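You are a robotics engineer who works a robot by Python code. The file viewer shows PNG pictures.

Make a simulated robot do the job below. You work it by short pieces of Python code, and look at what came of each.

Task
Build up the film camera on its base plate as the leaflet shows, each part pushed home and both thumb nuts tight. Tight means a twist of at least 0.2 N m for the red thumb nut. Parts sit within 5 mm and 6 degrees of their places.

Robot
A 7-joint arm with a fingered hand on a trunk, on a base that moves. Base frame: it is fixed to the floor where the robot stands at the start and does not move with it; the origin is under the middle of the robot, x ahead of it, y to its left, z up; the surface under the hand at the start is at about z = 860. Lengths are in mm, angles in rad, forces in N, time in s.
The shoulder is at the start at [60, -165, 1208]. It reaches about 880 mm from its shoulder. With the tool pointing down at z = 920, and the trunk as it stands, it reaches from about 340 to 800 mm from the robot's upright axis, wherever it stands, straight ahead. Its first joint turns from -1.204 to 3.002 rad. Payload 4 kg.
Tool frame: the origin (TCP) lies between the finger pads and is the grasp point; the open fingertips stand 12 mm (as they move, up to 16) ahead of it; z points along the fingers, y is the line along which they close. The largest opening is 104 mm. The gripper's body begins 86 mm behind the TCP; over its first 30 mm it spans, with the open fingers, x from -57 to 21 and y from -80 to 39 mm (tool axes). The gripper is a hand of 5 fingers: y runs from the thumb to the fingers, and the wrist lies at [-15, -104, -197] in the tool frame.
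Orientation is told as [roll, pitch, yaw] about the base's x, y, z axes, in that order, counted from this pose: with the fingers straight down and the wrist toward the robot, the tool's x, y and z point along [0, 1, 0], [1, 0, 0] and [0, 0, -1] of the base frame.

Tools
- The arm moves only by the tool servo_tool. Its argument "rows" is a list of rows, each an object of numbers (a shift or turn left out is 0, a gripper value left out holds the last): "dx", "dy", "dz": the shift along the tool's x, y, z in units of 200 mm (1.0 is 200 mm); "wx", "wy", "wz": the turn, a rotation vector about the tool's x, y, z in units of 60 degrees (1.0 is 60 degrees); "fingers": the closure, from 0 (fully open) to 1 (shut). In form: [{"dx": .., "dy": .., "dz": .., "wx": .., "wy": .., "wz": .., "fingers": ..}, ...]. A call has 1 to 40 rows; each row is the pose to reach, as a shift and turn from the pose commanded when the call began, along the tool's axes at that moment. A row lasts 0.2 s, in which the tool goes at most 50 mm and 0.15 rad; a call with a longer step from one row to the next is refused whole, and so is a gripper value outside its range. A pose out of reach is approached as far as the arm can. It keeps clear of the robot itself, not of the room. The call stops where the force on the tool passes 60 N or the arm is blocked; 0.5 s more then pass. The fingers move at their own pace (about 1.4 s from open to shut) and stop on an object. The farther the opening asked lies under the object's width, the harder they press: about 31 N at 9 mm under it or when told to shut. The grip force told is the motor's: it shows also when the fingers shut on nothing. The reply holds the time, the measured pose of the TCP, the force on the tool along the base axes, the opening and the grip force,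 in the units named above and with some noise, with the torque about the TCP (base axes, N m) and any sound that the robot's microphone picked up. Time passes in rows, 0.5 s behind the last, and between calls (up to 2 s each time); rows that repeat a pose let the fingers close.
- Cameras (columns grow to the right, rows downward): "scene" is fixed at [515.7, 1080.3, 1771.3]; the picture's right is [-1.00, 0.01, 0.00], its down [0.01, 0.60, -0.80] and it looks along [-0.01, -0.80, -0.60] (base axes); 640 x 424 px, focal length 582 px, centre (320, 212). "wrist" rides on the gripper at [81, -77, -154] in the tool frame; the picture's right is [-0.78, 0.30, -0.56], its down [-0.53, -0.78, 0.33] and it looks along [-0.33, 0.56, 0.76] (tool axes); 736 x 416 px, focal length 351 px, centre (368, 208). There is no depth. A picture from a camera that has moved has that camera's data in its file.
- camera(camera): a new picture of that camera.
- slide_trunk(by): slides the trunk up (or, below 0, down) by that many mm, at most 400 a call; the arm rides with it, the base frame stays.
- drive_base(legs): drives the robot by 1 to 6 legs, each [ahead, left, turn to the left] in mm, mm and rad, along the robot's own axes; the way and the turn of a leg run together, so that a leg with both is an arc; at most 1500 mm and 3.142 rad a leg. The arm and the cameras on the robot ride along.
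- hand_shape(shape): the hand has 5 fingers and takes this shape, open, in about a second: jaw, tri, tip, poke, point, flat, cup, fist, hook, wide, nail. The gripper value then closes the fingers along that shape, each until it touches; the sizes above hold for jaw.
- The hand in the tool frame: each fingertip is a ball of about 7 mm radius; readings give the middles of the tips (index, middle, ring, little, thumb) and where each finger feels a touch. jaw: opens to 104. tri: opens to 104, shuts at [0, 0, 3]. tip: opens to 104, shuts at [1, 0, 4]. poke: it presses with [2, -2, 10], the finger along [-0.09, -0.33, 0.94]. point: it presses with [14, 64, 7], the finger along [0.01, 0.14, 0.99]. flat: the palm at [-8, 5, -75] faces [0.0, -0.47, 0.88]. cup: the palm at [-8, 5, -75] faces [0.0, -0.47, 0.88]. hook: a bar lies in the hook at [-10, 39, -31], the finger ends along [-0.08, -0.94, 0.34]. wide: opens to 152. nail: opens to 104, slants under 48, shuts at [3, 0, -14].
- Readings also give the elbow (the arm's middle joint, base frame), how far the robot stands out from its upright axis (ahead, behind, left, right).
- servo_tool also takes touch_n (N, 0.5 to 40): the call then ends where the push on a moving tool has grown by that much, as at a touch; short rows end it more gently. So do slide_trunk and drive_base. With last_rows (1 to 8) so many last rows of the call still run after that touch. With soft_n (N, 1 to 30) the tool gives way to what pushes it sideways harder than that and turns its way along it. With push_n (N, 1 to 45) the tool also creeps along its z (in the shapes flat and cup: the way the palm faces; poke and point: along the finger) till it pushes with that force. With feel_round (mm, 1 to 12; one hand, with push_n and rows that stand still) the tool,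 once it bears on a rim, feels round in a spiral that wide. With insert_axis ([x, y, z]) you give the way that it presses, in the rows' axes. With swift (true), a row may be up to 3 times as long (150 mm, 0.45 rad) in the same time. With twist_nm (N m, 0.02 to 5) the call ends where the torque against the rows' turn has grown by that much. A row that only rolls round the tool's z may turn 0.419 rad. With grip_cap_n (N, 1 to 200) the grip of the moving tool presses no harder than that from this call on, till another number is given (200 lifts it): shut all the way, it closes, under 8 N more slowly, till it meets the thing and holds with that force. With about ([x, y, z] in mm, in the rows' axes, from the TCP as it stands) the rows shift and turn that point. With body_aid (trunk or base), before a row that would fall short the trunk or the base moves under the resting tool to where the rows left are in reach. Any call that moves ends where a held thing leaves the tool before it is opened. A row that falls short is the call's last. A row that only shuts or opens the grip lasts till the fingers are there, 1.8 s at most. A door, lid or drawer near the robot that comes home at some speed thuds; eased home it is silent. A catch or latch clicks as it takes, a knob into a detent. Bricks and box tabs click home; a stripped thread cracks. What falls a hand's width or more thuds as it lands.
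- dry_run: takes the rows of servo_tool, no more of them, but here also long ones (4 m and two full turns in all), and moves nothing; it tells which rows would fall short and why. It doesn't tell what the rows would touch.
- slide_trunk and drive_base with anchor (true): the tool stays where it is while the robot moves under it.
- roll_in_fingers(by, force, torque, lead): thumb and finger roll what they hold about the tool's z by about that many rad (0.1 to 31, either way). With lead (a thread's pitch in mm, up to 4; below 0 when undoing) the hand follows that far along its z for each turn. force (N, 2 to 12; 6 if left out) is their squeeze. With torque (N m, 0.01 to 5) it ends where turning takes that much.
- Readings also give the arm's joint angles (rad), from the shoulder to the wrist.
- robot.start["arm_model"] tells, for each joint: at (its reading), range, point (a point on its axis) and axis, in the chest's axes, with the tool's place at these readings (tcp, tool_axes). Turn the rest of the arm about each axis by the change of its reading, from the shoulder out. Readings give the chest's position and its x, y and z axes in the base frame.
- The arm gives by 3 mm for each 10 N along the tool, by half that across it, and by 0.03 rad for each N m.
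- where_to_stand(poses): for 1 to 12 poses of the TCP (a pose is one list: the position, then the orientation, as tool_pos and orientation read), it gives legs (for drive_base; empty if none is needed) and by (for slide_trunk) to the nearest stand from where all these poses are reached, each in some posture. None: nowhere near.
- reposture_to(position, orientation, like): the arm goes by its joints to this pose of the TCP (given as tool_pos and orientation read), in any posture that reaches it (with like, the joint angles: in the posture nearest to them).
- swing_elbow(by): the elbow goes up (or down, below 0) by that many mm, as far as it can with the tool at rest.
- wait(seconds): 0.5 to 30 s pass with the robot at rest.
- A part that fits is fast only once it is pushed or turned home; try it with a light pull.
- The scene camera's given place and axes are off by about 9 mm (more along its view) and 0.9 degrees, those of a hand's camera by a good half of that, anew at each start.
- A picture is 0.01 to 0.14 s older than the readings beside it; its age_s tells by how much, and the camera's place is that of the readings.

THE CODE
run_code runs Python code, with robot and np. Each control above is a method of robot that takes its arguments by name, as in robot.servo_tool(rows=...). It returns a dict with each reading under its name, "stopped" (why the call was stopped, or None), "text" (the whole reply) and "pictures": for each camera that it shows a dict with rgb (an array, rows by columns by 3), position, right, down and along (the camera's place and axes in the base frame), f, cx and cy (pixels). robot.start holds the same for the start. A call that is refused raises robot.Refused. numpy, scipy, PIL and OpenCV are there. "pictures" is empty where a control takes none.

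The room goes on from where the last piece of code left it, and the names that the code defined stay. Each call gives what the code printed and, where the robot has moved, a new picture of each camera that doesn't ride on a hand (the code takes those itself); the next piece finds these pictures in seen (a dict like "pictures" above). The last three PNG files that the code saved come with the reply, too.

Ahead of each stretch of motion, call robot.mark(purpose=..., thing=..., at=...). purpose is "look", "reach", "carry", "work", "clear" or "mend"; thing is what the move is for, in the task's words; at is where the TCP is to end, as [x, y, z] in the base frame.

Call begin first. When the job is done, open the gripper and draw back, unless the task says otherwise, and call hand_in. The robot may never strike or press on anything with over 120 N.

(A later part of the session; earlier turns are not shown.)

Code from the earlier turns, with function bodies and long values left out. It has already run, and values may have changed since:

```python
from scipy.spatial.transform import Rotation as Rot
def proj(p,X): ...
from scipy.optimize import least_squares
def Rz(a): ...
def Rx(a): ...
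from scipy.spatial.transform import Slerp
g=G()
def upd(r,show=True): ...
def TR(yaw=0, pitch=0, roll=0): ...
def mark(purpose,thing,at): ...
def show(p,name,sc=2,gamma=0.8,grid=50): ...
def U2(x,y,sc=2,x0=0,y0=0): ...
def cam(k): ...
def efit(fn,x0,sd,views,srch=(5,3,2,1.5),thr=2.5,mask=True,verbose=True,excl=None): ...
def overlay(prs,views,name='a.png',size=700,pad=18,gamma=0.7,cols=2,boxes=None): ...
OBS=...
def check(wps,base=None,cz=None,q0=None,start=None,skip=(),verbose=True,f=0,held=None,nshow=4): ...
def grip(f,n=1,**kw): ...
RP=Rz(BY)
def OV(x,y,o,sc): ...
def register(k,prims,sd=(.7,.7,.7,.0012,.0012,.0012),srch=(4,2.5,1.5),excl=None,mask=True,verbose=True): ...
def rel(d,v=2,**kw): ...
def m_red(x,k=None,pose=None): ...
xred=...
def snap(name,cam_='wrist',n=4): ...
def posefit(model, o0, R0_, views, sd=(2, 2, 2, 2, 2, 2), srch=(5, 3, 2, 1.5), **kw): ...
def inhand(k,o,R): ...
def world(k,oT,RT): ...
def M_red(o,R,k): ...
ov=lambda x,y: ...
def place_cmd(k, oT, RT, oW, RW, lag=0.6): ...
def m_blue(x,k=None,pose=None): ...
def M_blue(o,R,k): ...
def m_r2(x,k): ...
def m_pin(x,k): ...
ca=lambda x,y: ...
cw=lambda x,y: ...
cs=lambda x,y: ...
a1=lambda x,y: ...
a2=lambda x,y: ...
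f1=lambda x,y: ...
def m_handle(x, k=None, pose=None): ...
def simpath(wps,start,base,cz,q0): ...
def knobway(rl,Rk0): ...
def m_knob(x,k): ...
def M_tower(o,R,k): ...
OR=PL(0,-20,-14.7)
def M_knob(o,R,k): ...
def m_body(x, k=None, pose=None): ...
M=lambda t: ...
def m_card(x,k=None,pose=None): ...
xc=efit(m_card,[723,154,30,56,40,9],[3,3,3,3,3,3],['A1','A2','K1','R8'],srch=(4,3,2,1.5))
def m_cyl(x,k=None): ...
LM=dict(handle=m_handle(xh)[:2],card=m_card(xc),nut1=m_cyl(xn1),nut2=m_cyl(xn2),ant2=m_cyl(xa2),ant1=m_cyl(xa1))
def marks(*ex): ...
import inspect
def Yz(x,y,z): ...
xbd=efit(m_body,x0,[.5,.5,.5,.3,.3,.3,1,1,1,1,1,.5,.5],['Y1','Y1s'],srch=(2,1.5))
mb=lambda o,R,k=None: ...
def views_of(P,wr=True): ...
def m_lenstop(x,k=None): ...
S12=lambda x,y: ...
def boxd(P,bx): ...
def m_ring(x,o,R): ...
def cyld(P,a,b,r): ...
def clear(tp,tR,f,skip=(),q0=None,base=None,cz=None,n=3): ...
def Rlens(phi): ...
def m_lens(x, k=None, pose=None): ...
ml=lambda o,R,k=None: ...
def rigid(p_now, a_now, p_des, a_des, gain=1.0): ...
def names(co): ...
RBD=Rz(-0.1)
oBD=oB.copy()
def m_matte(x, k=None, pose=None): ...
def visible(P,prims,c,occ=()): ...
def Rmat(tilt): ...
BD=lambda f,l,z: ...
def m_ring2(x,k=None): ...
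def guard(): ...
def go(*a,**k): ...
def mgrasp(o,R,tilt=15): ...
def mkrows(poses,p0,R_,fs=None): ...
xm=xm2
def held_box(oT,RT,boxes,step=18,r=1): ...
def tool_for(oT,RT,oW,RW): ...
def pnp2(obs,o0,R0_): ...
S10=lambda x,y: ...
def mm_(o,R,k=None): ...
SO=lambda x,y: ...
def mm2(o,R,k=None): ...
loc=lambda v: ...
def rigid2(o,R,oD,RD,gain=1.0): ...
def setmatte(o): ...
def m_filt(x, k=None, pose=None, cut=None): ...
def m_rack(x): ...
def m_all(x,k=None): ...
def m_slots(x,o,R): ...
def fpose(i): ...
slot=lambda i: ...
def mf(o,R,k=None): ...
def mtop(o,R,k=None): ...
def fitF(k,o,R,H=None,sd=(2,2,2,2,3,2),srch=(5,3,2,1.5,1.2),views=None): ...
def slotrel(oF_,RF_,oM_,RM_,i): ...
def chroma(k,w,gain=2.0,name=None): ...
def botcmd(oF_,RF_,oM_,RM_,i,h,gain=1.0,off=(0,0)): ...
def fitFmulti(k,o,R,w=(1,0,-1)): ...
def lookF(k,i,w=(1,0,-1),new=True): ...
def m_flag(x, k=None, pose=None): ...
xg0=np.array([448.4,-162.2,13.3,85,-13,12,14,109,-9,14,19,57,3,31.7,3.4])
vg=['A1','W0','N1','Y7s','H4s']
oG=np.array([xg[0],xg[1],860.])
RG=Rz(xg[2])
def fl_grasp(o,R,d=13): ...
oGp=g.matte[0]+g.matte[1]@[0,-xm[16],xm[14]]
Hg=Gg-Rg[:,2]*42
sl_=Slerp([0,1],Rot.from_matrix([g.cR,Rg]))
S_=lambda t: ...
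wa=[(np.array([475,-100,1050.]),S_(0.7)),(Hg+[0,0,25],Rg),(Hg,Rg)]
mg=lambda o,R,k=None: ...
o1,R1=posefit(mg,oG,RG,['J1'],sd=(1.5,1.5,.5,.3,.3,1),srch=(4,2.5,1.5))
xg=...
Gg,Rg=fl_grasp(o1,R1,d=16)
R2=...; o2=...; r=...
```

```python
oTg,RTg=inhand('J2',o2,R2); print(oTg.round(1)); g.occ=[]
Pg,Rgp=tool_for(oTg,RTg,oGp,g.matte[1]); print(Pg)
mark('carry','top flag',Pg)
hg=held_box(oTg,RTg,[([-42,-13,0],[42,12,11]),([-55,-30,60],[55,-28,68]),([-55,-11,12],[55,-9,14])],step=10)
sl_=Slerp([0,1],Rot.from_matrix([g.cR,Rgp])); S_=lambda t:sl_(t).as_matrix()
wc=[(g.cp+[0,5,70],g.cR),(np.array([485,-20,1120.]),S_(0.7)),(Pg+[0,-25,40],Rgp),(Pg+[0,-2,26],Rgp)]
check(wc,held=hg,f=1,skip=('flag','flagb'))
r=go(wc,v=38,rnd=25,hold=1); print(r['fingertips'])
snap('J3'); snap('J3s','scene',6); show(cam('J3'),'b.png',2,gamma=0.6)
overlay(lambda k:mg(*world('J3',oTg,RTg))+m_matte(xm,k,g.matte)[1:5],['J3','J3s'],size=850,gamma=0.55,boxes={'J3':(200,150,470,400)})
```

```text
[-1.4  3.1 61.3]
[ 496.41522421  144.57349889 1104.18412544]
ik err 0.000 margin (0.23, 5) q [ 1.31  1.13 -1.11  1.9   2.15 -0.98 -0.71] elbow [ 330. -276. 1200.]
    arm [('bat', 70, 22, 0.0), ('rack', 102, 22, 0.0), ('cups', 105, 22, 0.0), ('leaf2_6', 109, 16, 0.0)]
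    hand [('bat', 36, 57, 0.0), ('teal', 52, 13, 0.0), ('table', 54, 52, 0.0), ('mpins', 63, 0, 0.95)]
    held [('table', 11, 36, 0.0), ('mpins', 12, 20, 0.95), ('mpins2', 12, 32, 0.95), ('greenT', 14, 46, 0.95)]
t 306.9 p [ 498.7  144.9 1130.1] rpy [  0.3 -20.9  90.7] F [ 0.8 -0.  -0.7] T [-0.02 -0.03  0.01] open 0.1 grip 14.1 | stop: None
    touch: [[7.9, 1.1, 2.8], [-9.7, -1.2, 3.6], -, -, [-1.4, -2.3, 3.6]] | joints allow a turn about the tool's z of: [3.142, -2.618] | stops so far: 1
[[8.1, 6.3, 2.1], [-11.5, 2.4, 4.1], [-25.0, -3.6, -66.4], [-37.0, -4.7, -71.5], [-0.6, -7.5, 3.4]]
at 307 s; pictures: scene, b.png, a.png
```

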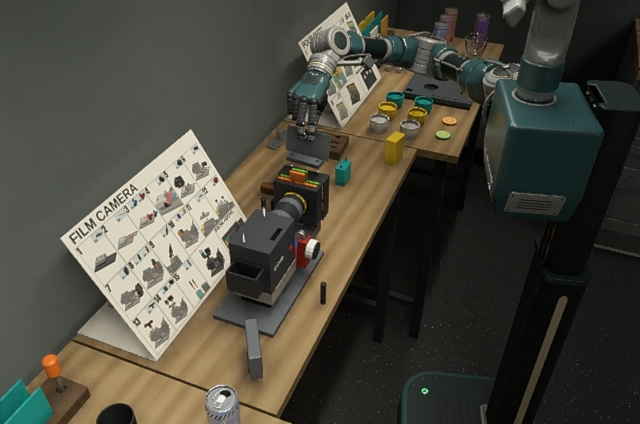

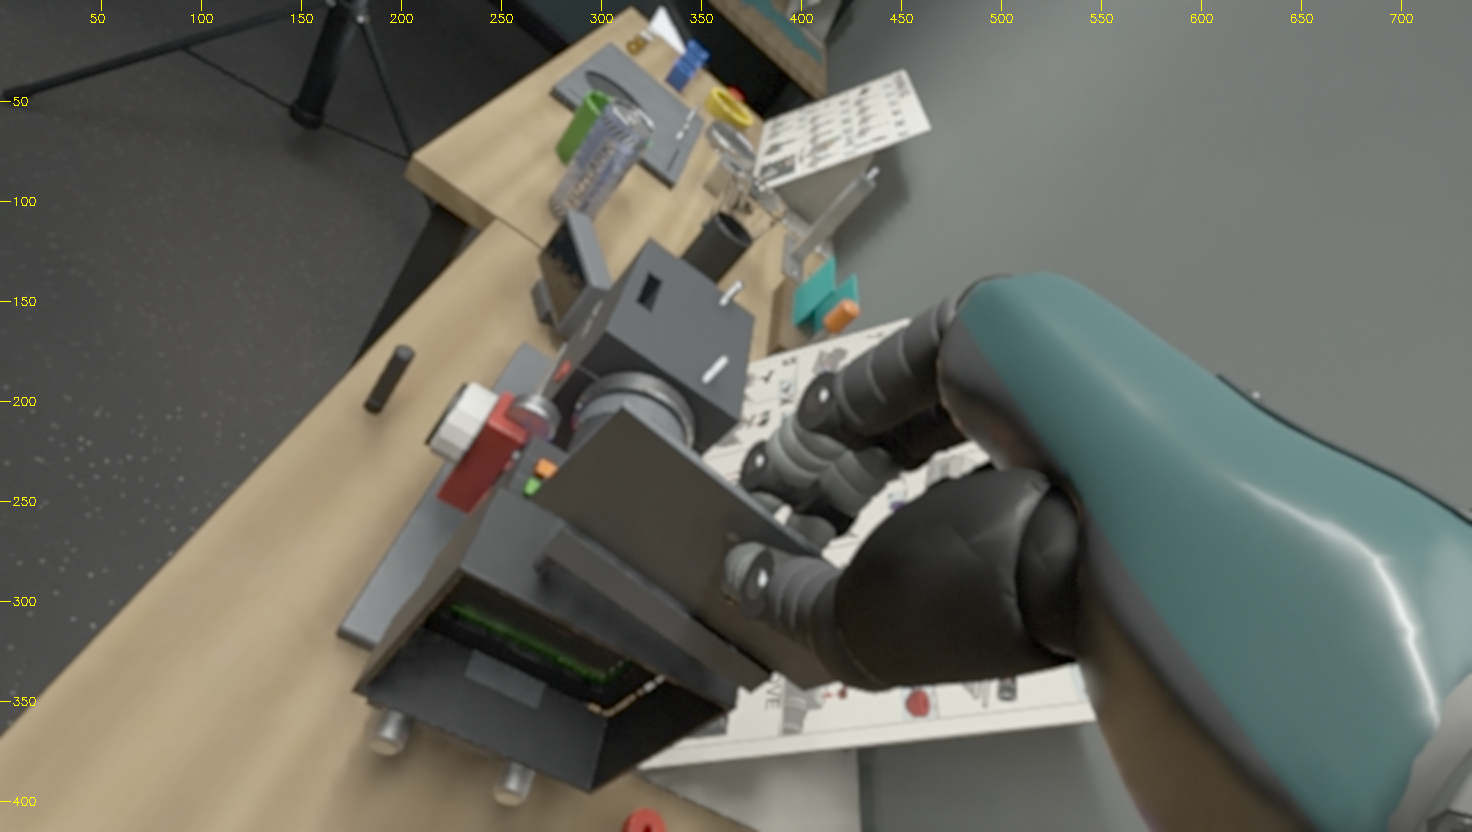

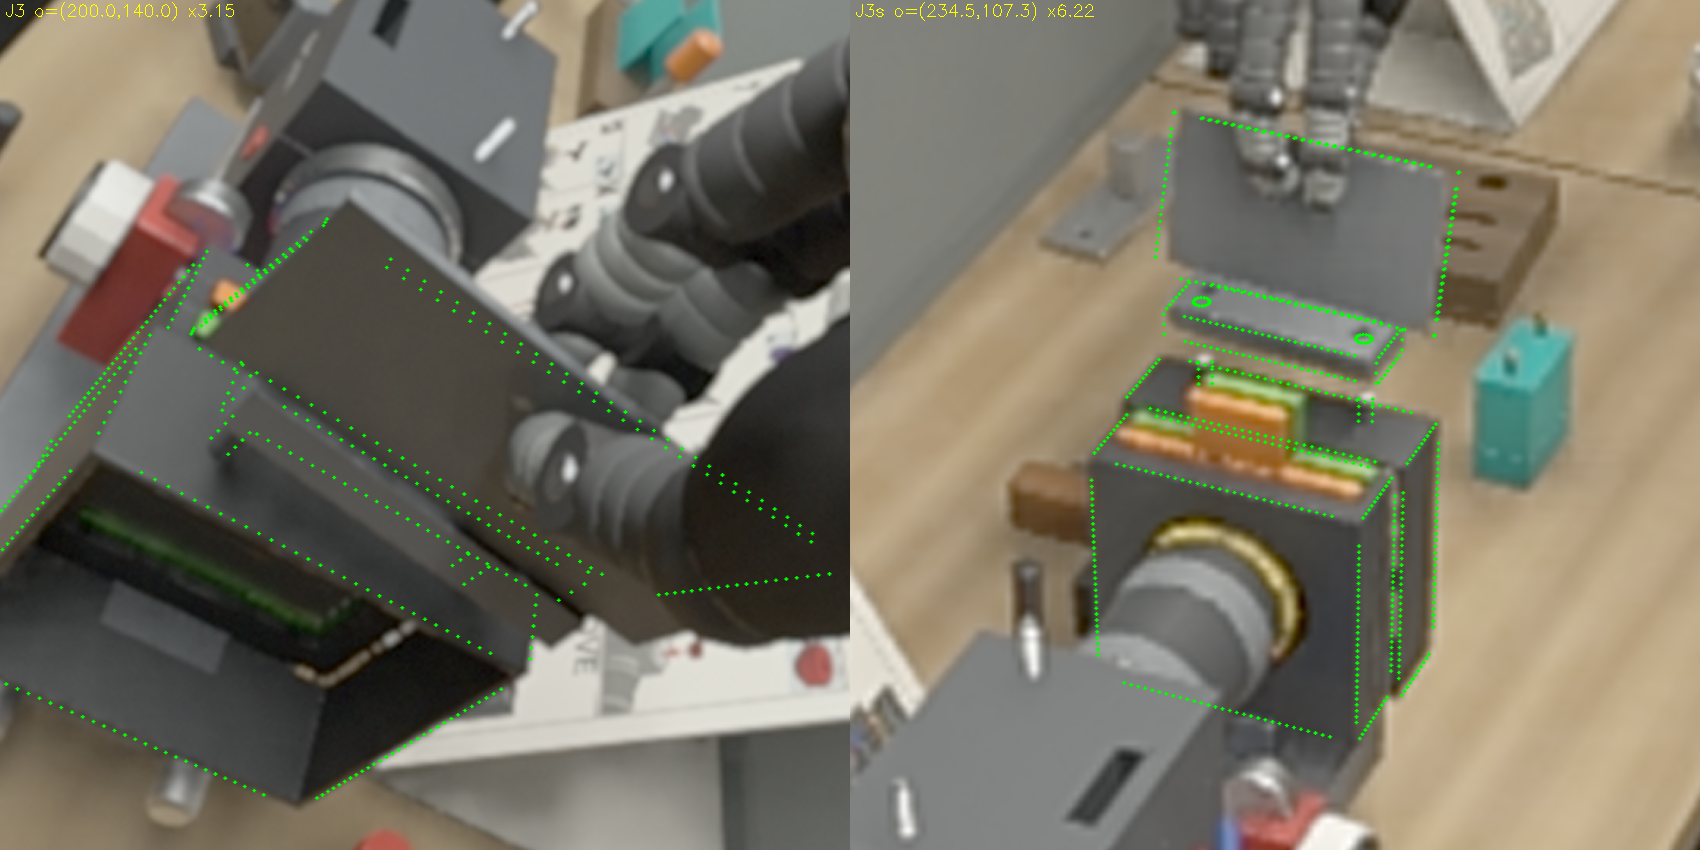

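```python
def flpt(x,d,t=1):  # a point on the blade: d along it, t=1 front face
    return np.array([x,xg[8],xg[9]])+Rx(xg[10])@[0,-xg[12]*t,d]
SO=lambda x,y:OV(x-850,y,(234.5,107.3),6.22)
obs=[('J3',flpt(-55.5,59.6),(622,408)),('J3',flpt(-55.5,0),(534,498)),('J3',flpt(55.5,0),(808,690)),('J3',(-41.8,-12.7,0),(543,553)),('J3',(41.8,-12.7,0),(752,690)),
 ('J3s',flpt(55.5,59.6,0),SO(1180,110)),('J3s',flpt(-55.5,59.6,0),SO(1445,174)),('J3s',flpt(55.5,0,0),SO(1167,260)),('J3s',flpt(-55.5,0,0),SO(1431,335)),('J3s',(32,0,10.6),SO(1208,290)),('J3s',(-32,0,10.6),SO(1365,332))]
o3,R3=pnp2(obs,*world('J3',oTg,RTg))
def mhood(o,R,k=None):
    P=m_matte(xm,k,(o,R)); return P[1:5]
def flagblock(o,R): return [('box',o,R,[-42,-13,0],[42,12,11]),('box',o+R@[0,xg[8],xg[9]],R@Rx(xg[10]),[-56,-2.5,-2],[56,1,60])]
g.occ=flagblock(o3,R3)+[('box',*g.matte,[-56,-92,31],[56,-22,137])]
register('J3',m_body(xbd,pose=(oBD,RBD))+m_red(xred,'J3',(OR,RP))[1:2]+LM['ant1'],sd=(1,1,1,.002,.002,.002))
g.occ=flagblock(o3,R3); oM_,RM_=posefit(mhood,*g.matte,['J3','J3s'],sd=(1,1,1,.4,.4,.4),srch=(2.5,1.5,1.2)); g.occ=[]
o3,R3=posefit(mg,o3,R3,['J3','J3s'],srch=(2.5,1.5,1.2))
def flrel(o,R,oM_,RM_): return [((o+R@[a,0,0]-oM_)@RM_-[a,-xm[16],xm[14]]).round(1) for a in(-32,32)],Rot.from_matrix(RM_.T@R).as_euler('xyz',degrees=True).round(1)
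print(oM_.round(1),flrel(o3,R3,oM_,RM_))
overlay(lambda k:mg(o3,R3)+mhood(oM_,RM_,k),['J3','J3s'],size=850,gamma=0.55,boxes={'J3':(200,180,430,400),'J3s':(270,120,340,195)})
```

```text
pnp res [0.3 3.1 0.4 0.7 1.1 1.1 0.5 1.1 0.5 0.8 1. ]
registered J3 [ 0.09 -0.33  1.25] [-0.09  0.09  0.05]
fit [0.12, 0.22, -0.62, 0.03, 0.03, 0.25] 
 +- [0.3, 0.34, 0.32, 0.17, 0.14, 0.16] {'J3': 194, 'J3s': 348} rms 0.58
fit [-0.02, -0.02, 0.25, 0.93, 0.4, -0.85] 
 +- [0.24, 0.21, 0.19, 0.31, 0.24, 0.32] {'J3': 131, 'J3s': 273} rms 0.58
[497.2 249.2 911.7] ([array([ 2.8, -3.2, 26.2]), array([  2.4, -10.2,  24.5])], array([-5.3,  1.5, -6.4]))
at 307 s; pictures: a.png
```

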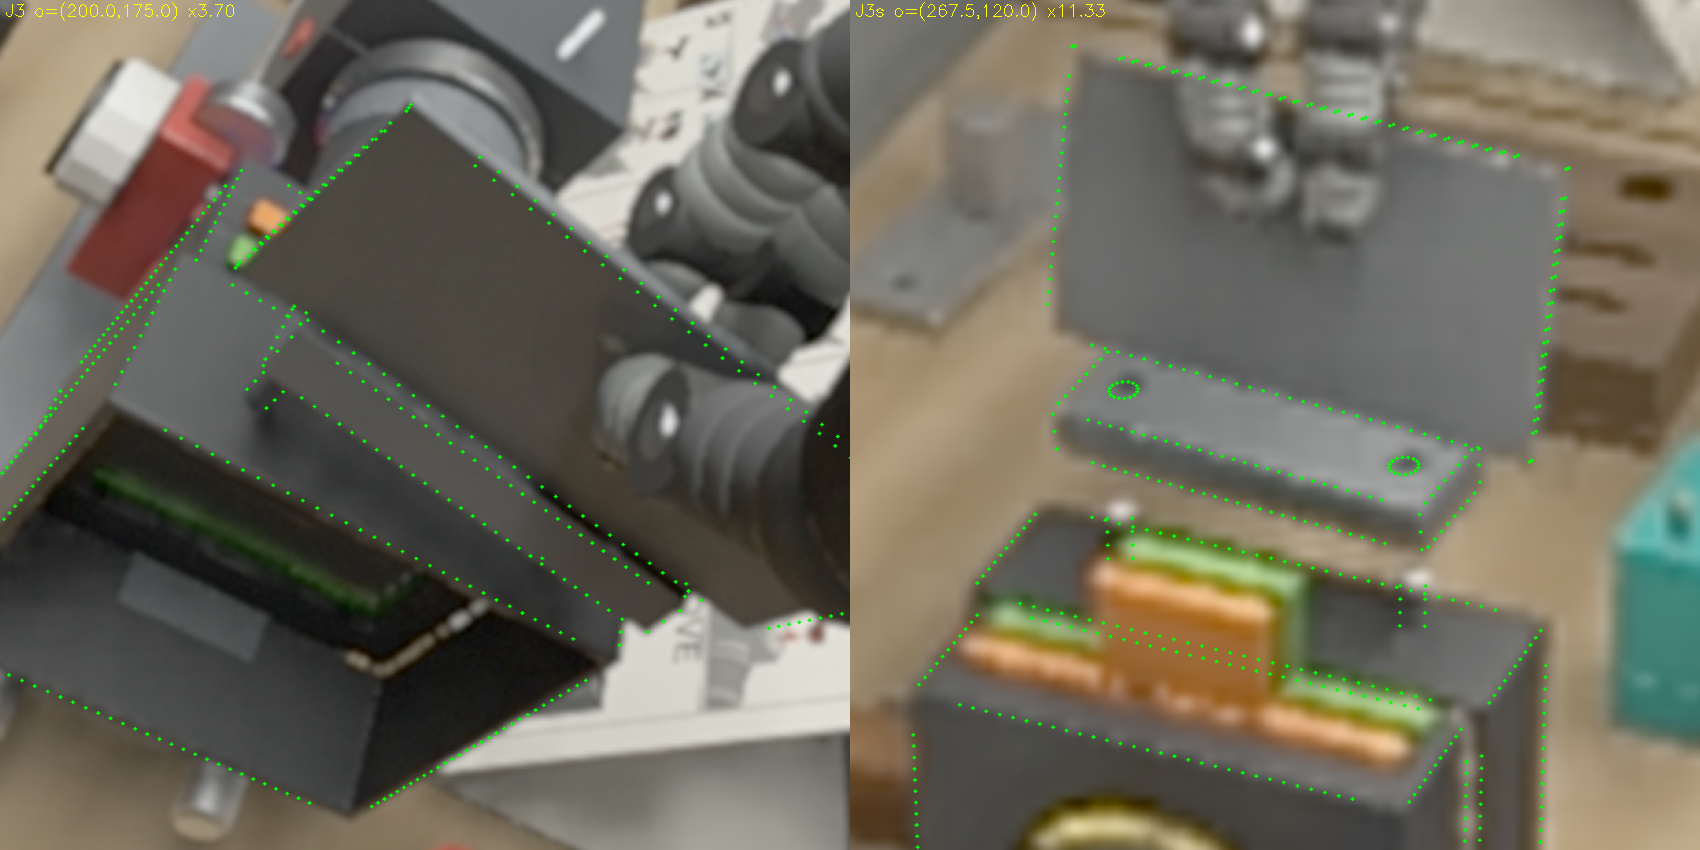

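```python
g.matte=(oM_,RM_)
def fltarget(h): return g.matte[0]+g.matte[1]@[0,-xm[16],xm[14]+h],g.matte[1]
R3=Rz(-0.6)@R3; oTg,RTg=inhand('J3',o3,R3)
Pn,Rn=rigid2(o3,R3,*fltarget(18.5)); print(Pn-g.cp)
r=go((Pn,Rn),v=4,w=0.04,hold=1); print(r['fingertips'])
def lookG(k):
    snap(k); snap(k+'s','scene',8); o,R=world(k,oTg,RTg)
    g.occ=flagblock(o,R)+[('box',*g.matte,[-56,-92,31],[56,-22,137])]
    register(k,m_body(xbd,pose=(oBD,RBD))+m_red(xred,k,(OR,RP))[1:2]+LM['ant1'],sd=(1,1,1,.002,.002,.002),verbose=False)
    g.occ=flagblock(o,R); oM_,RM_=posefit(mhood,*g.matte,[k,k+'s'],sd=(1,1,1,.4,.4,.4),srch=(2.5,1.5,1.2)); g.occ=[]
    o,R=posefit(mg,*world(k,oTg,RTg),[k,k+'s'],sd=(2,2,1.5,3,2,3),srch=(5,3,2,1.5,1.2))
    print(oM_.round(1),flrel(o,R,oM_,RM_))
    overlay(lambda kk:mg(o,R)+mhood(oM_,RM_,kk),[k,k+'s'],size=850,gamma=0.55,boxes={k:(220,190,430,380),k+'s':(270,125,340,195)}); return o,R,oM_,RM_
st=lookG('J4')
```

```text
[-1.70739702  1.16970954 -9.0033036 ]
t 308.5 p [ 494.8  145.8 1119.9] rpy [ -2.2 -26.   99. ] F [ 0.6  0.5 -0.7] T [-0.05 -0.01  0.  ] open 0.1 grip 14.5 | stop: None
    touch: [[7.7, 1.0, 3.1], [-10.5, -0.7, 2.6], -, -, [-1.5, -2.5, 3.2]] | joints allow a turn about the tool's z of: [3.316, -2.618] | stops so far: 1
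[[8.1, 6.3, 2.1], [-11.5, 2.4, 4.1], [-25.0, -3.6, -66.4], [-37.0, -4.7, -71.5], [0.3, -7.0, 2.4]]
fit [-0.28, 1.32, 0.1, 0.8, -0.03, 0.25] 
 +- [0.32, 0.35, 0.34, 0.16, 0.15, 0.16] {'J4': 201, 'J4s': 317} rms 0.59
fit [0.29, -0.22, -0.32, -0.59, -0.82, 0.43] 
 +- [0.27, 0.21, 0.18, 0.31, 0.25, 0.35] {'J4': 126, 'J4s': 301} rms 0.63
[496.9 250.5 911.8] ([array([ 0.3,  0.8, 17.5]), array([ 0.3,  1.3, 18.4])], array([-1.3, -0.9,  0.4]))
at 309 s; pictures: scene, a.png
```

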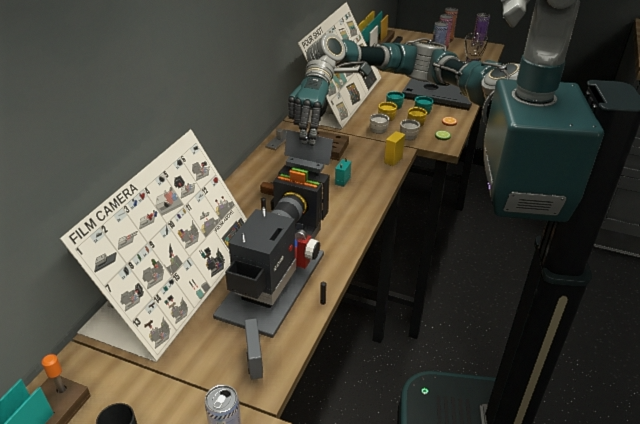

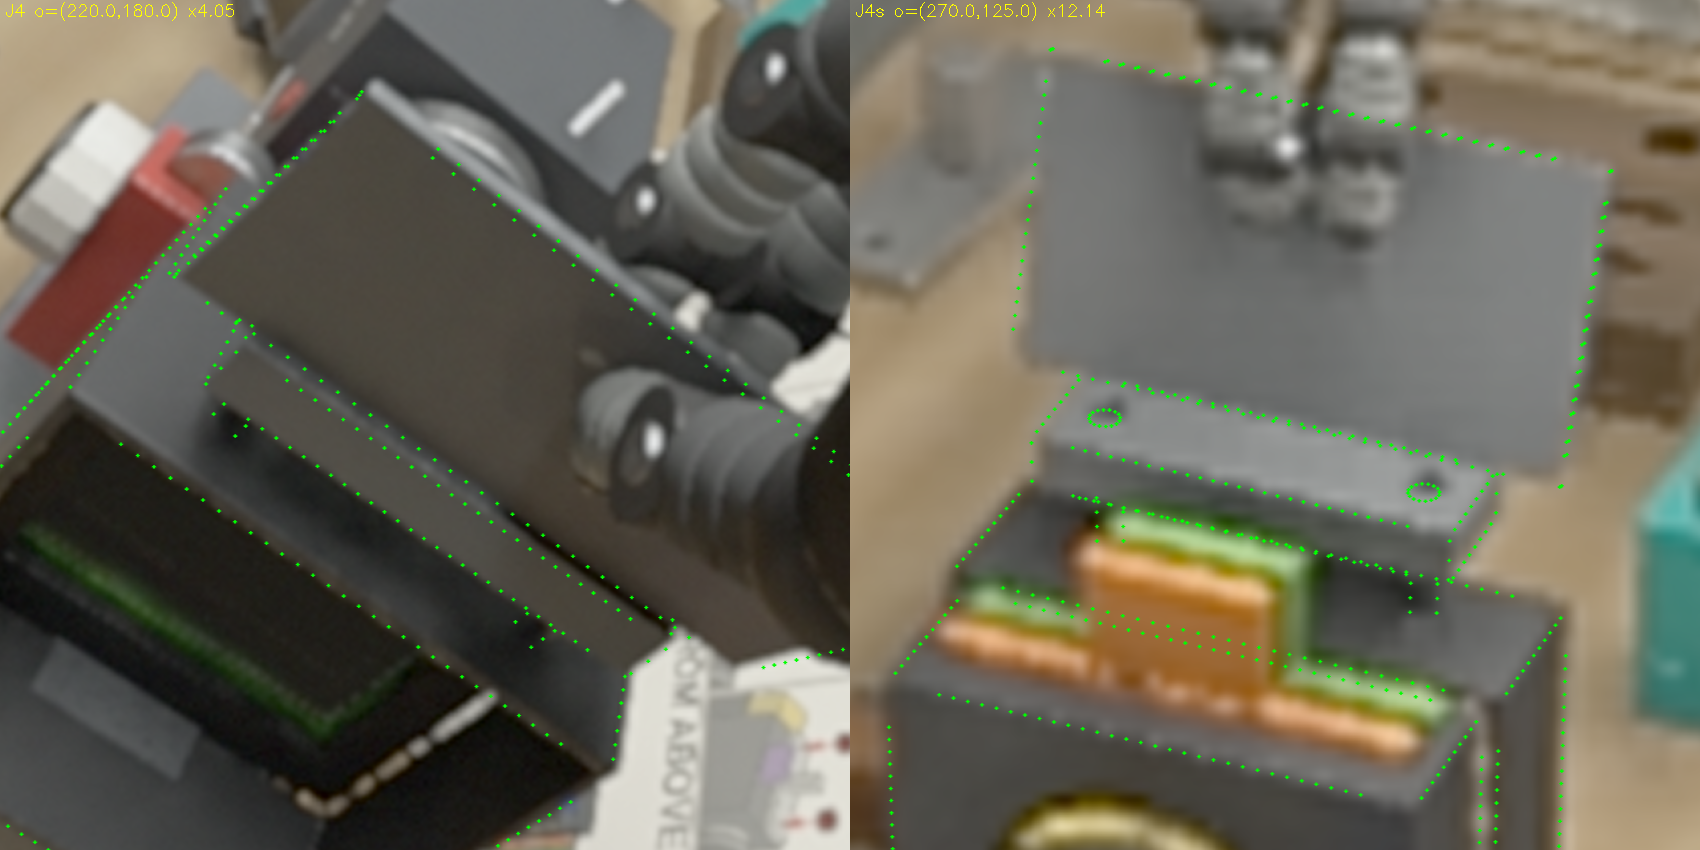

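```python
o4,R4,oM_,RM_=st; oTg,RTg=inhand('J4',o4,R4)
mark('work','top flag',g.cp+[0,0,-18])
Pn,Rn=rigid2(o4,R4,o4+[-0.2,-0.2,-2.5],RM_,0.6)
r=go([(Pn,Rn),(Pn+[0,0.2,-19],Rn)],v=2,rnd=1,ease=False,touch_n=3); print(r['fingertips'])
st=lookG('J5')
```

```text
t 311.3 p [ 494.7  145.  1104.8] rpy [ -2.  -26.9  98.6] F [ 0.5 -0.4  0.2] T [ 0.    0.02 -0.03] open 0.1 grip 14.5 | stop: stopped in row 11: the force on the tool changed by as much as was asked; the commanded pose now lies on the row's line, as far along as the tool got
    touch: [[8.2, 0.6, 4.1], [-10.2, -0.7, 2.8], -, -, [-1.7, -2.6, 3.0]] | joints allow a turn about the tool's z of: [3.316, -2.618] | stops so far: 1 | stopped in row 11: the force on the tool changed by as much as was asked; the commanded pose now lies on the row's line, as far along as the tool got
[[8.1, 6.3, 2.1], [-11.5, 2.4, 4.1], [-25.0, -3.6, -66.4], [-37.0, -4.7, -71.5], [-1.5, -7.4, 1.6]]
fit [-0.89, 1.57, 0.59, 0.8, -0.25, 0.31] 
 +- [0.33, 0.35, 0.33, 0.18, 0.16, 0.17] {'J5': 194, 'J5s': 306} rms 0.63
fit [0.42, 0.26, 1.71, 1.73, 0.39, -0.77] 
 +- [0.27, 0.22, 0.18, 0.32, 0.27, 0.35] {'J5': 120, 'J5s': 292} rms 0.56
[496.3 250.7 912.3] ([array([0.6, 1.6, 2. ]), array([0.6, 1. , 1.9])], array([ 1.2,  0.1, -0.6]))
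at 311 s; pictures: scene, a.png
```

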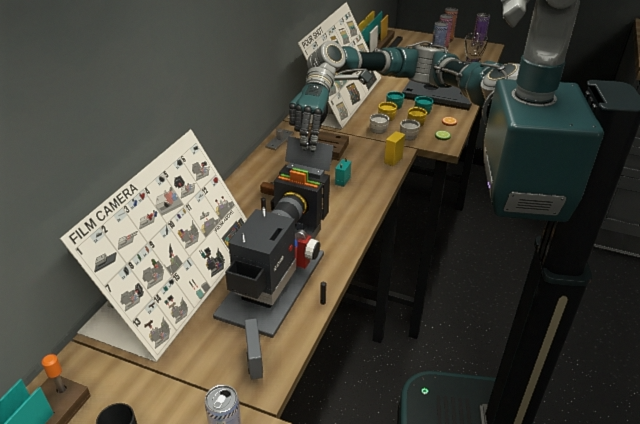

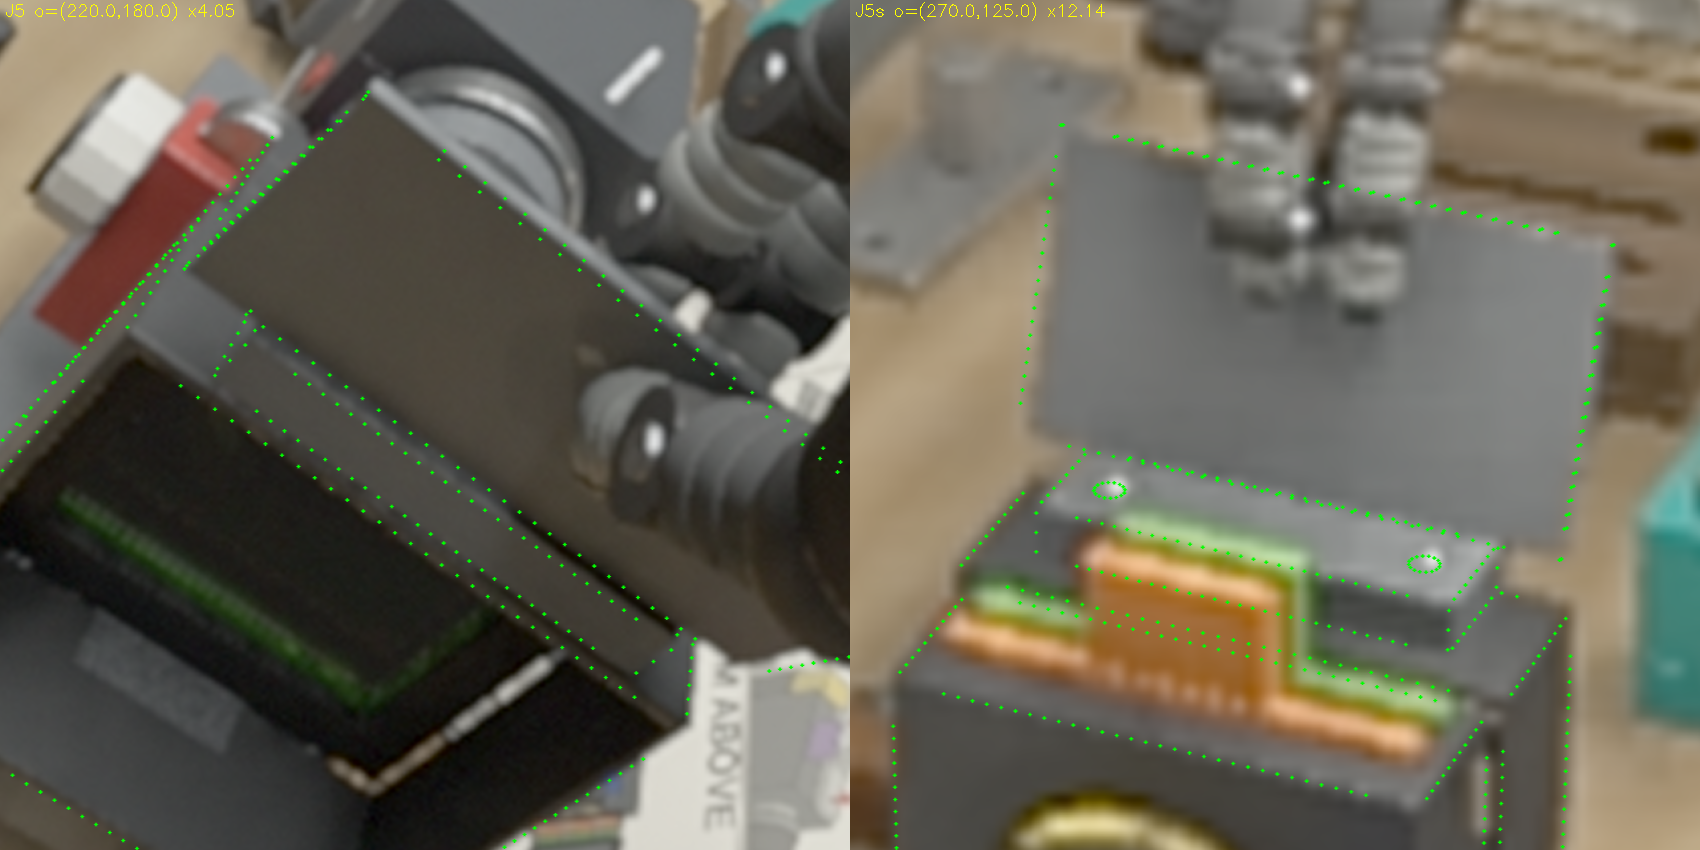

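```python
r=rel([0,0.5,-6],v=1.7,touch_n=7)
st=lookG('J6')
```

```text
t 312.6 p [ 495.3  143.9 1103.8] rpy [ -2.  -26.9  98.6] F [-0.2 -0.6  2.4] T [-0.01 -0.   -0.07] open 0.1 grip 14.8 | stop: stopped in row 4: the force on the tool changed by as much as was asked; the commanded pose now lies on the row's line, as far along as the tool got
    touch: [[7.6, 1.0, 3.3], [-8.2, -1.0, 4.1], -, -, [-1.6, -2.1, 2.6]] | joints allow a turn about the tool's z of: [3.316, -2.618] | stops so far: 1 | stopped in row 4: the force on the tool changed by as much as was asked; the commanded pose now lies on the row's line, as far along as the tool got
    tips [8.1, 6.3, 2.1] [-1.5, -7.4, 1.6] [[7.6, 1.0, 3.3], [-8.2, -1.0, 4.1], None, None, [-1.6, -2.1, 2.6]]
fit [-0.55, -1.04, 0.23, -0.2, -0.1, -0.01] 
 +- [0.34, 0.34, 0.32, 0.17, 0.15, 0.17] {'J6': 194, 'J6s': 308} rms 0.61
fit [0.01, 0.51, -0.42, 0.23, 0.79, -0.61] 
 +- [0.25, 0.24, 0.19, 0.35, 0.25, 0.34] {'J6': 106, 'J6s': 298} rms 0.53
[496.7 248.1 911.9] ([array([ 0.7, -0.4, -0.2]), array([ 0.7, -0.6, -0.5])], array([ 0.8,  0.3, -0.2]))
at 313 s; pictures: scene, a.png
```

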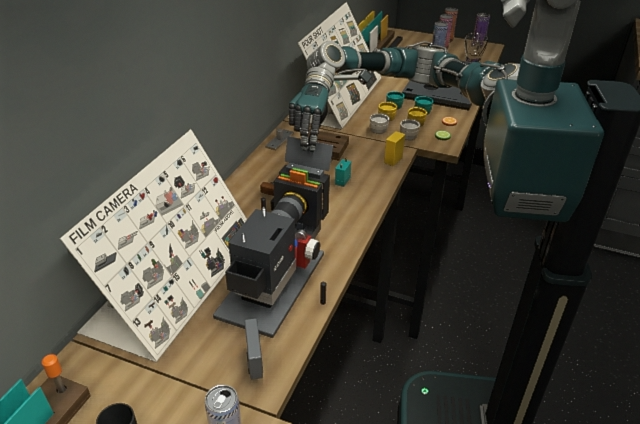

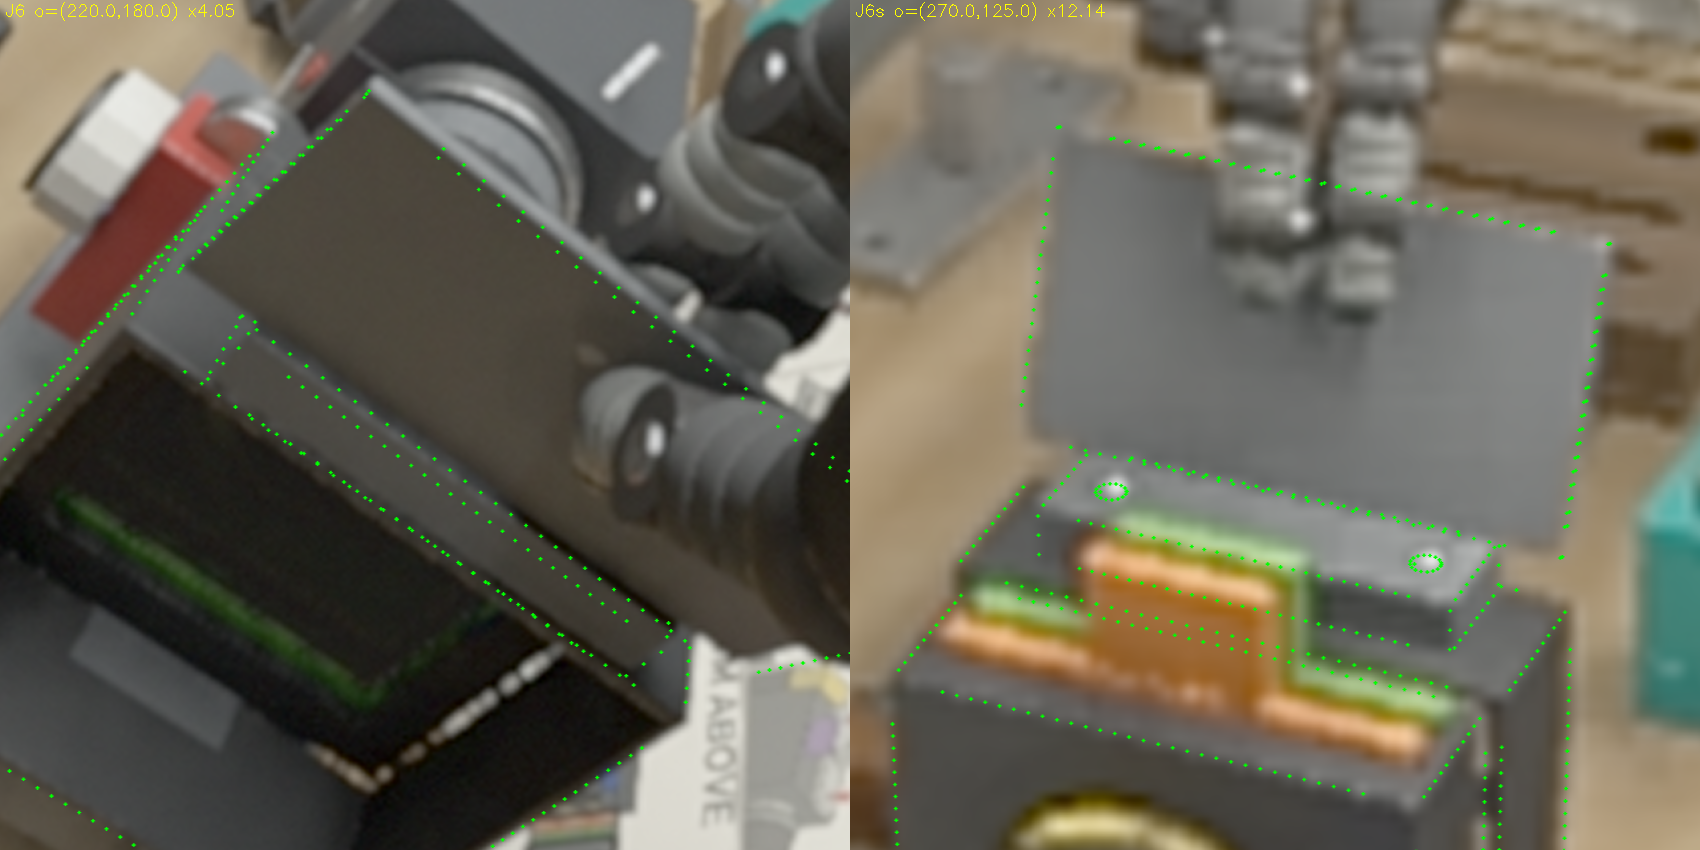

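```python
oFl,RFl=st[0],st[1]; g.flag=(oFl,RFl)
OBS['flag']=(oFl+RFl@[0,xg[8],xg[9]],RFl@Rx(xg[10]),[-56,-3,0],[56,1,xg[11]]); OBS['flagb']=(oFl,RFl,[-42,-13,0],[42,12,14]); OBS.pop('mpins'); OBS.pop('mpins2')
print(views_of([397,-263,920])); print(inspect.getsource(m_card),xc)
def m_bat(x,k=None,pose=None):
    f,l,yaw,w,t,h=x; o=np.array([f,l,860.]); R=Rz(yaw)
    if pose is not None: o,R=pose
    return [('box',o,R,[-w/2,-t/2,0],[w/2,t/2,h])]
vb=['J1','J2','N1','A1','J6s','Y7s']
g.occ=[]; xt=efit(m_bat,[396.8,-263.5,78,58,30,77],[2,2,2,2,2,2],vb,srch=(6,4,2.5,1.5))
overlay(m_bat(xt),vb,size=500,cols=3)
def m_pocket(x,k=None,pose=None):
    w,y0,y1,zt,zf=x; o,R=pose or (oBD,RBD); W_=lambda *v:o+R@np.array(v,float)
    c=[(-w/2,y0),(w/2,y0),(w/2,y1),(-w/2,y1)]
    return [('line',W_(*c[i],zt),W_(*c[(i+1)%4],zt)) for i in range(4)]+[('line',W_(w/2,y0,zf),W_(w/2,y1,zf)),('line',W_(w/2,y0,zf),W_(-w/2+10,y0,zf))]
pz={'Y1':(np.array([xbd[0],xbd[1],860+xbd[5]]),Rz(xbd[2])),'Y2':(np.array([xbd[0],xbd[1],860+xbd[5]]),Rz(xbd[2]))}
xp=efit(lambda x,k:m_pocket(x,k,pz[k]),[59,63.3,96,-41.4,-87],[2,1,1,.3,3],['Y1'],srch=(3,2,1.2))
overlay(lambda k:m_pocket(xp,k,pz[k]),['Y1'],size=700,name='b.png')
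```

```text
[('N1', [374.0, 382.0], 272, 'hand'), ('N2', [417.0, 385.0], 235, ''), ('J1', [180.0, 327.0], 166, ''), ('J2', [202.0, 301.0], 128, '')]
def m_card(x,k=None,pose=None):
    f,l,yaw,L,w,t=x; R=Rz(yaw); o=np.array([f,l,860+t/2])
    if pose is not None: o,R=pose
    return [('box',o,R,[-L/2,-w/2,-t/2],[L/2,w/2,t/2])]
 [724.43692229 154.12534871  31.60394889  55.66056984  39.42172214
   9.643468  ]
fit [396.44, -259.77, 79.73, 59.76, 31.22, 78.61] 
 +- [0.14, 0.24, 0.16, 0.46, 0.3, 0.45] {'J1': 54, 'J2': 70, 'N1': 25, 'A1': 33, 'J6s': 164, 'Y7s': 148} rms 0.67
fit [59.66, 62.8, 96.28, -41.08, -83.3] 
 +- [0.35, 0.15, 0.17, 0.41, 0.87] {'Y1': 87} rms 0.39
at 313 s; pictures: a.png, b.png
```

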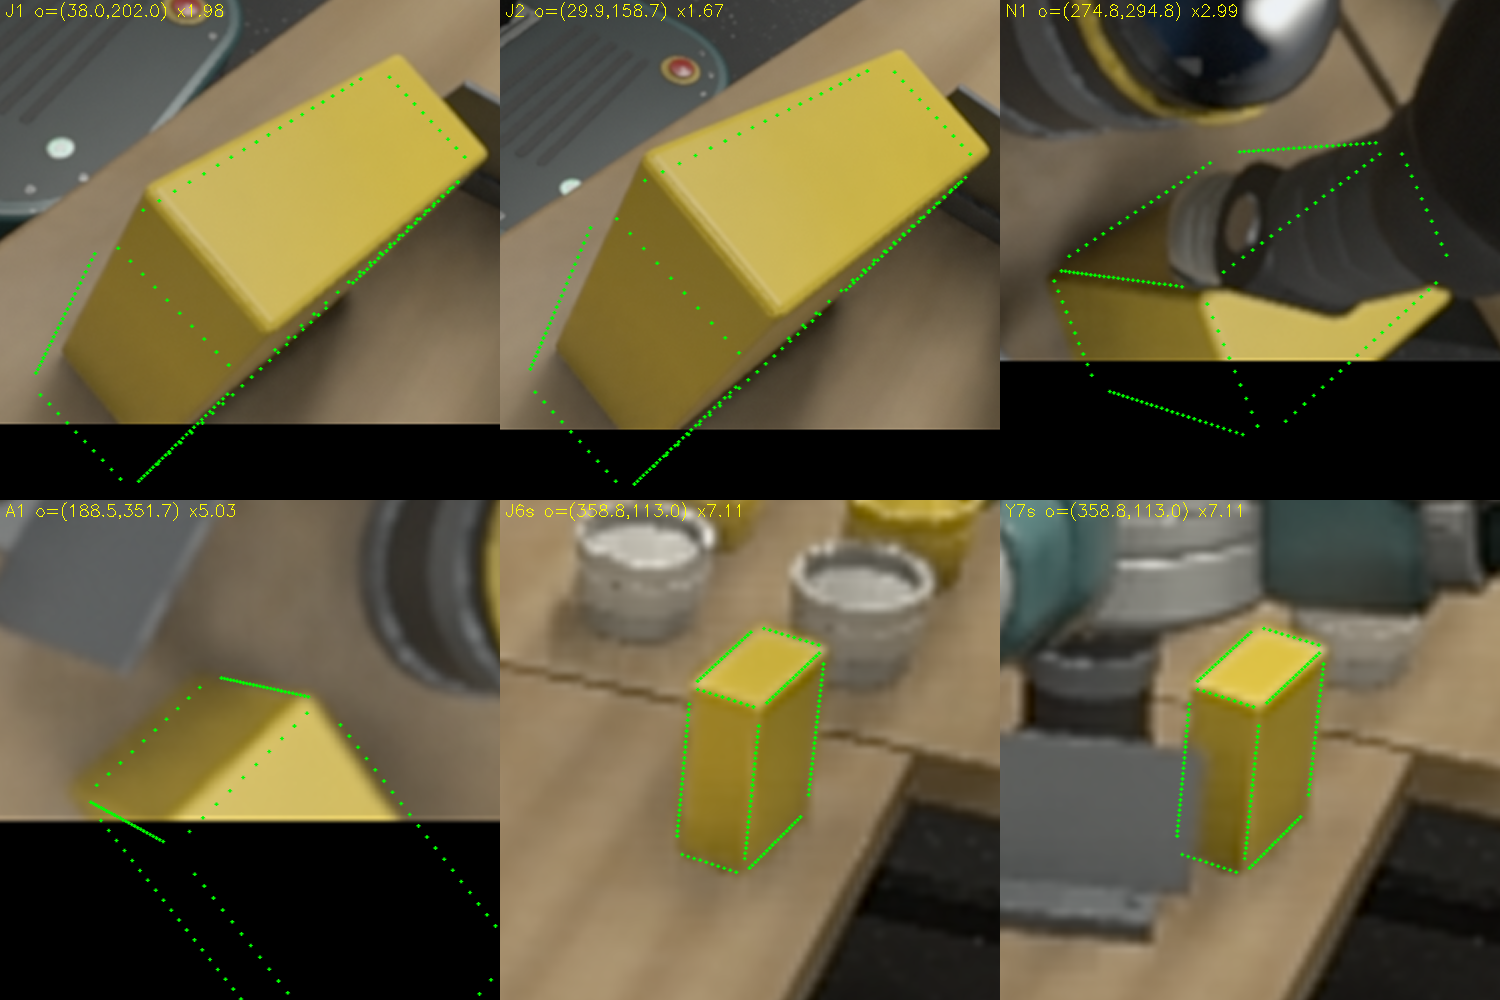

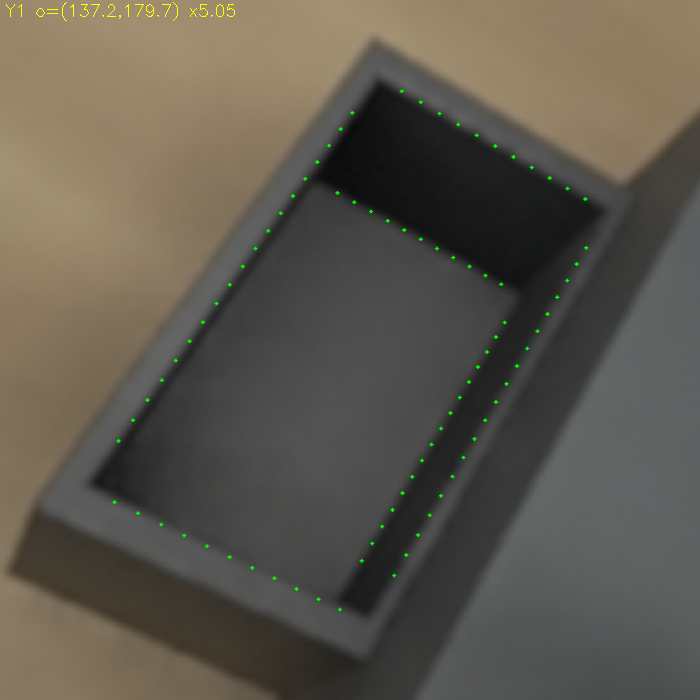

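```python
O1=lambda x,y:OV(x,y,(38,202),1.98); O2=lambda x,y:OV(x-500,y,(29.9,158.7),1.67); OS=lambda x,y:OV(x-500,y-500,(358.8,113),7.11)
ob=[('J1',(-1,1,1),O1(147,189)),('J1',(1,1,1),O1(400,53)),('J1',(1,-1,1),O1(489,155)),('J1',(-1,-1,1),O1(268,333)),('J1',(-1,1,0),O1(63,352)),
    ('J2',(-1,1,1),O2(644,154)),('J2',(1,1,1),O2(903,48)),('J2',(1,-1,1),O2(991,151)),('J2',(-1,-1,1),O2(779,318)),('J2',(-1,1,0),O2(557,347)),
    ('J6s',(1,1,1),OS(762,709)),('J6s',(1,-1,1),OS(695,686)),('J6s',(-1,1,1),OS(827,650)),('J6s',(1,1,0),OS(742,874))]
def res(x): return np.concatenate([proj(cam(k),(np.array([x[0],x[1],860])+Rz(x[2])@[a*x[3]/2,b*x[4]/2,c_*x[5]])[None])[0]-U2(*u) for k,(a,b,c_),u in ob])
rr=least_squares(res,xt,loss='soft_l1'); print(rr.x.round(1),np.abs(rr.fun).max().round(1))
xt=efit(m_bat,rr.x,[1,1,1,1,1,1],vb,srch=(2.5,1.5)); overlay(m_bat(xt),vb,size=500,cols=3)
oT_,RT_=np.array([xt[0],xt[1],860.]),Rz(xt[2]); OBS['bat']=(oT_,RT_,[-29.5,-16.5,0],[29.5,16.5,xt[5]])
oBp=BD(0,(xp[1]+xp[2])/2,xp[4]); print(oBp)
for roll in(0,10,-10):
  for h in(0,55):
    R=TR(-0.1,0,roll); P=oBp+[0,0,xt[5]-9+h]-R[:,2]*3.5
    q,e,m,o=clear(P,R,0.45,q0=[1.45,0.2,-1.4,1.6,0.8,-1.7,1.47]); print(roll,h,P.round(),e,m,q.round(2),o)
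```

```text
[ 396.2 -254.6   77.1   57.1   30.8   81.4] 1.7
fit [395.97, -254.58, 77.23, 57.31, 31.34, 81.38] 
 +- [0.05, 0.11, 0.13, 0.17, 0.12, 0.2] {'J1': 137, 'J2': 153, 'N1': 51, 'A1': 41, 'J6s': 166, 'Y7s': 149} rms 0.73
[497.88269393 464.93591984 956.59463152]
0 0 [ 498.  465. 1032.] 0.0 0.24 [ 1.46 -0.16 -1.43  1.24  0.76 -1.71  1.57] [[(2, 'body'), (4, 'studs'), (21, 'pocket')], [(23, 'flag'), (60, 'studs'), (61, 'body')]]
0 55 [ 498.  465. 1087.] 0.0 0.23 [ 1.55 -0.17 -1.37  1.23  0.83 -1.77  1.53] [[(28, 'studs'), (36, 'body'), (75, 'pocket')], [(52, 'flag'), (109, 'flagb'), (109, 'studs')]]
10 0 [ 498.  464. 1032.] 0.0 0.34 [ 1.4  -0.06 -1.38  1.4   0.71 -1.63  1.68] [[(-2, 'studs'), (0, 'body'), (19, 'pocket')], [(11, 'flag'), (55, 'studs'), (57, 'body')]]
10 55 [ 498.  464. 1087.] 0.0 0.31 [ 1.49 -0.07 -1.32  1.39  0.78 -1.69  1.64] [[(27, 'studs'), (34, 'body'), (74, 'pocket')], [(35, 'flag'), (94, 'flagb'), (102, 'matte')]]
-10 0 [ 498.  466. 1032.] 0.0 0.12 [ 1.51 -0.28 -1.48  1.06  0.81 -1.77  1.45] [[(2, 'body'), (11, 'studs'), (19, 'pocket')], [(49, 'flag'), (65, 'body'), (66, 'studs')]]
-10 55 [ 498.  466. 1087.] 0.0 0.12 [ 1.6  -0.29 -1.43  1.04  0.87 -1.82  1.4 ] [[(29, 'studs'), (37, 'body'), (74, 'pocket')], [(77, 'flag'), (113, 'studs'), (119, 'body')]]
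at 313 s; pictures: a.png
```

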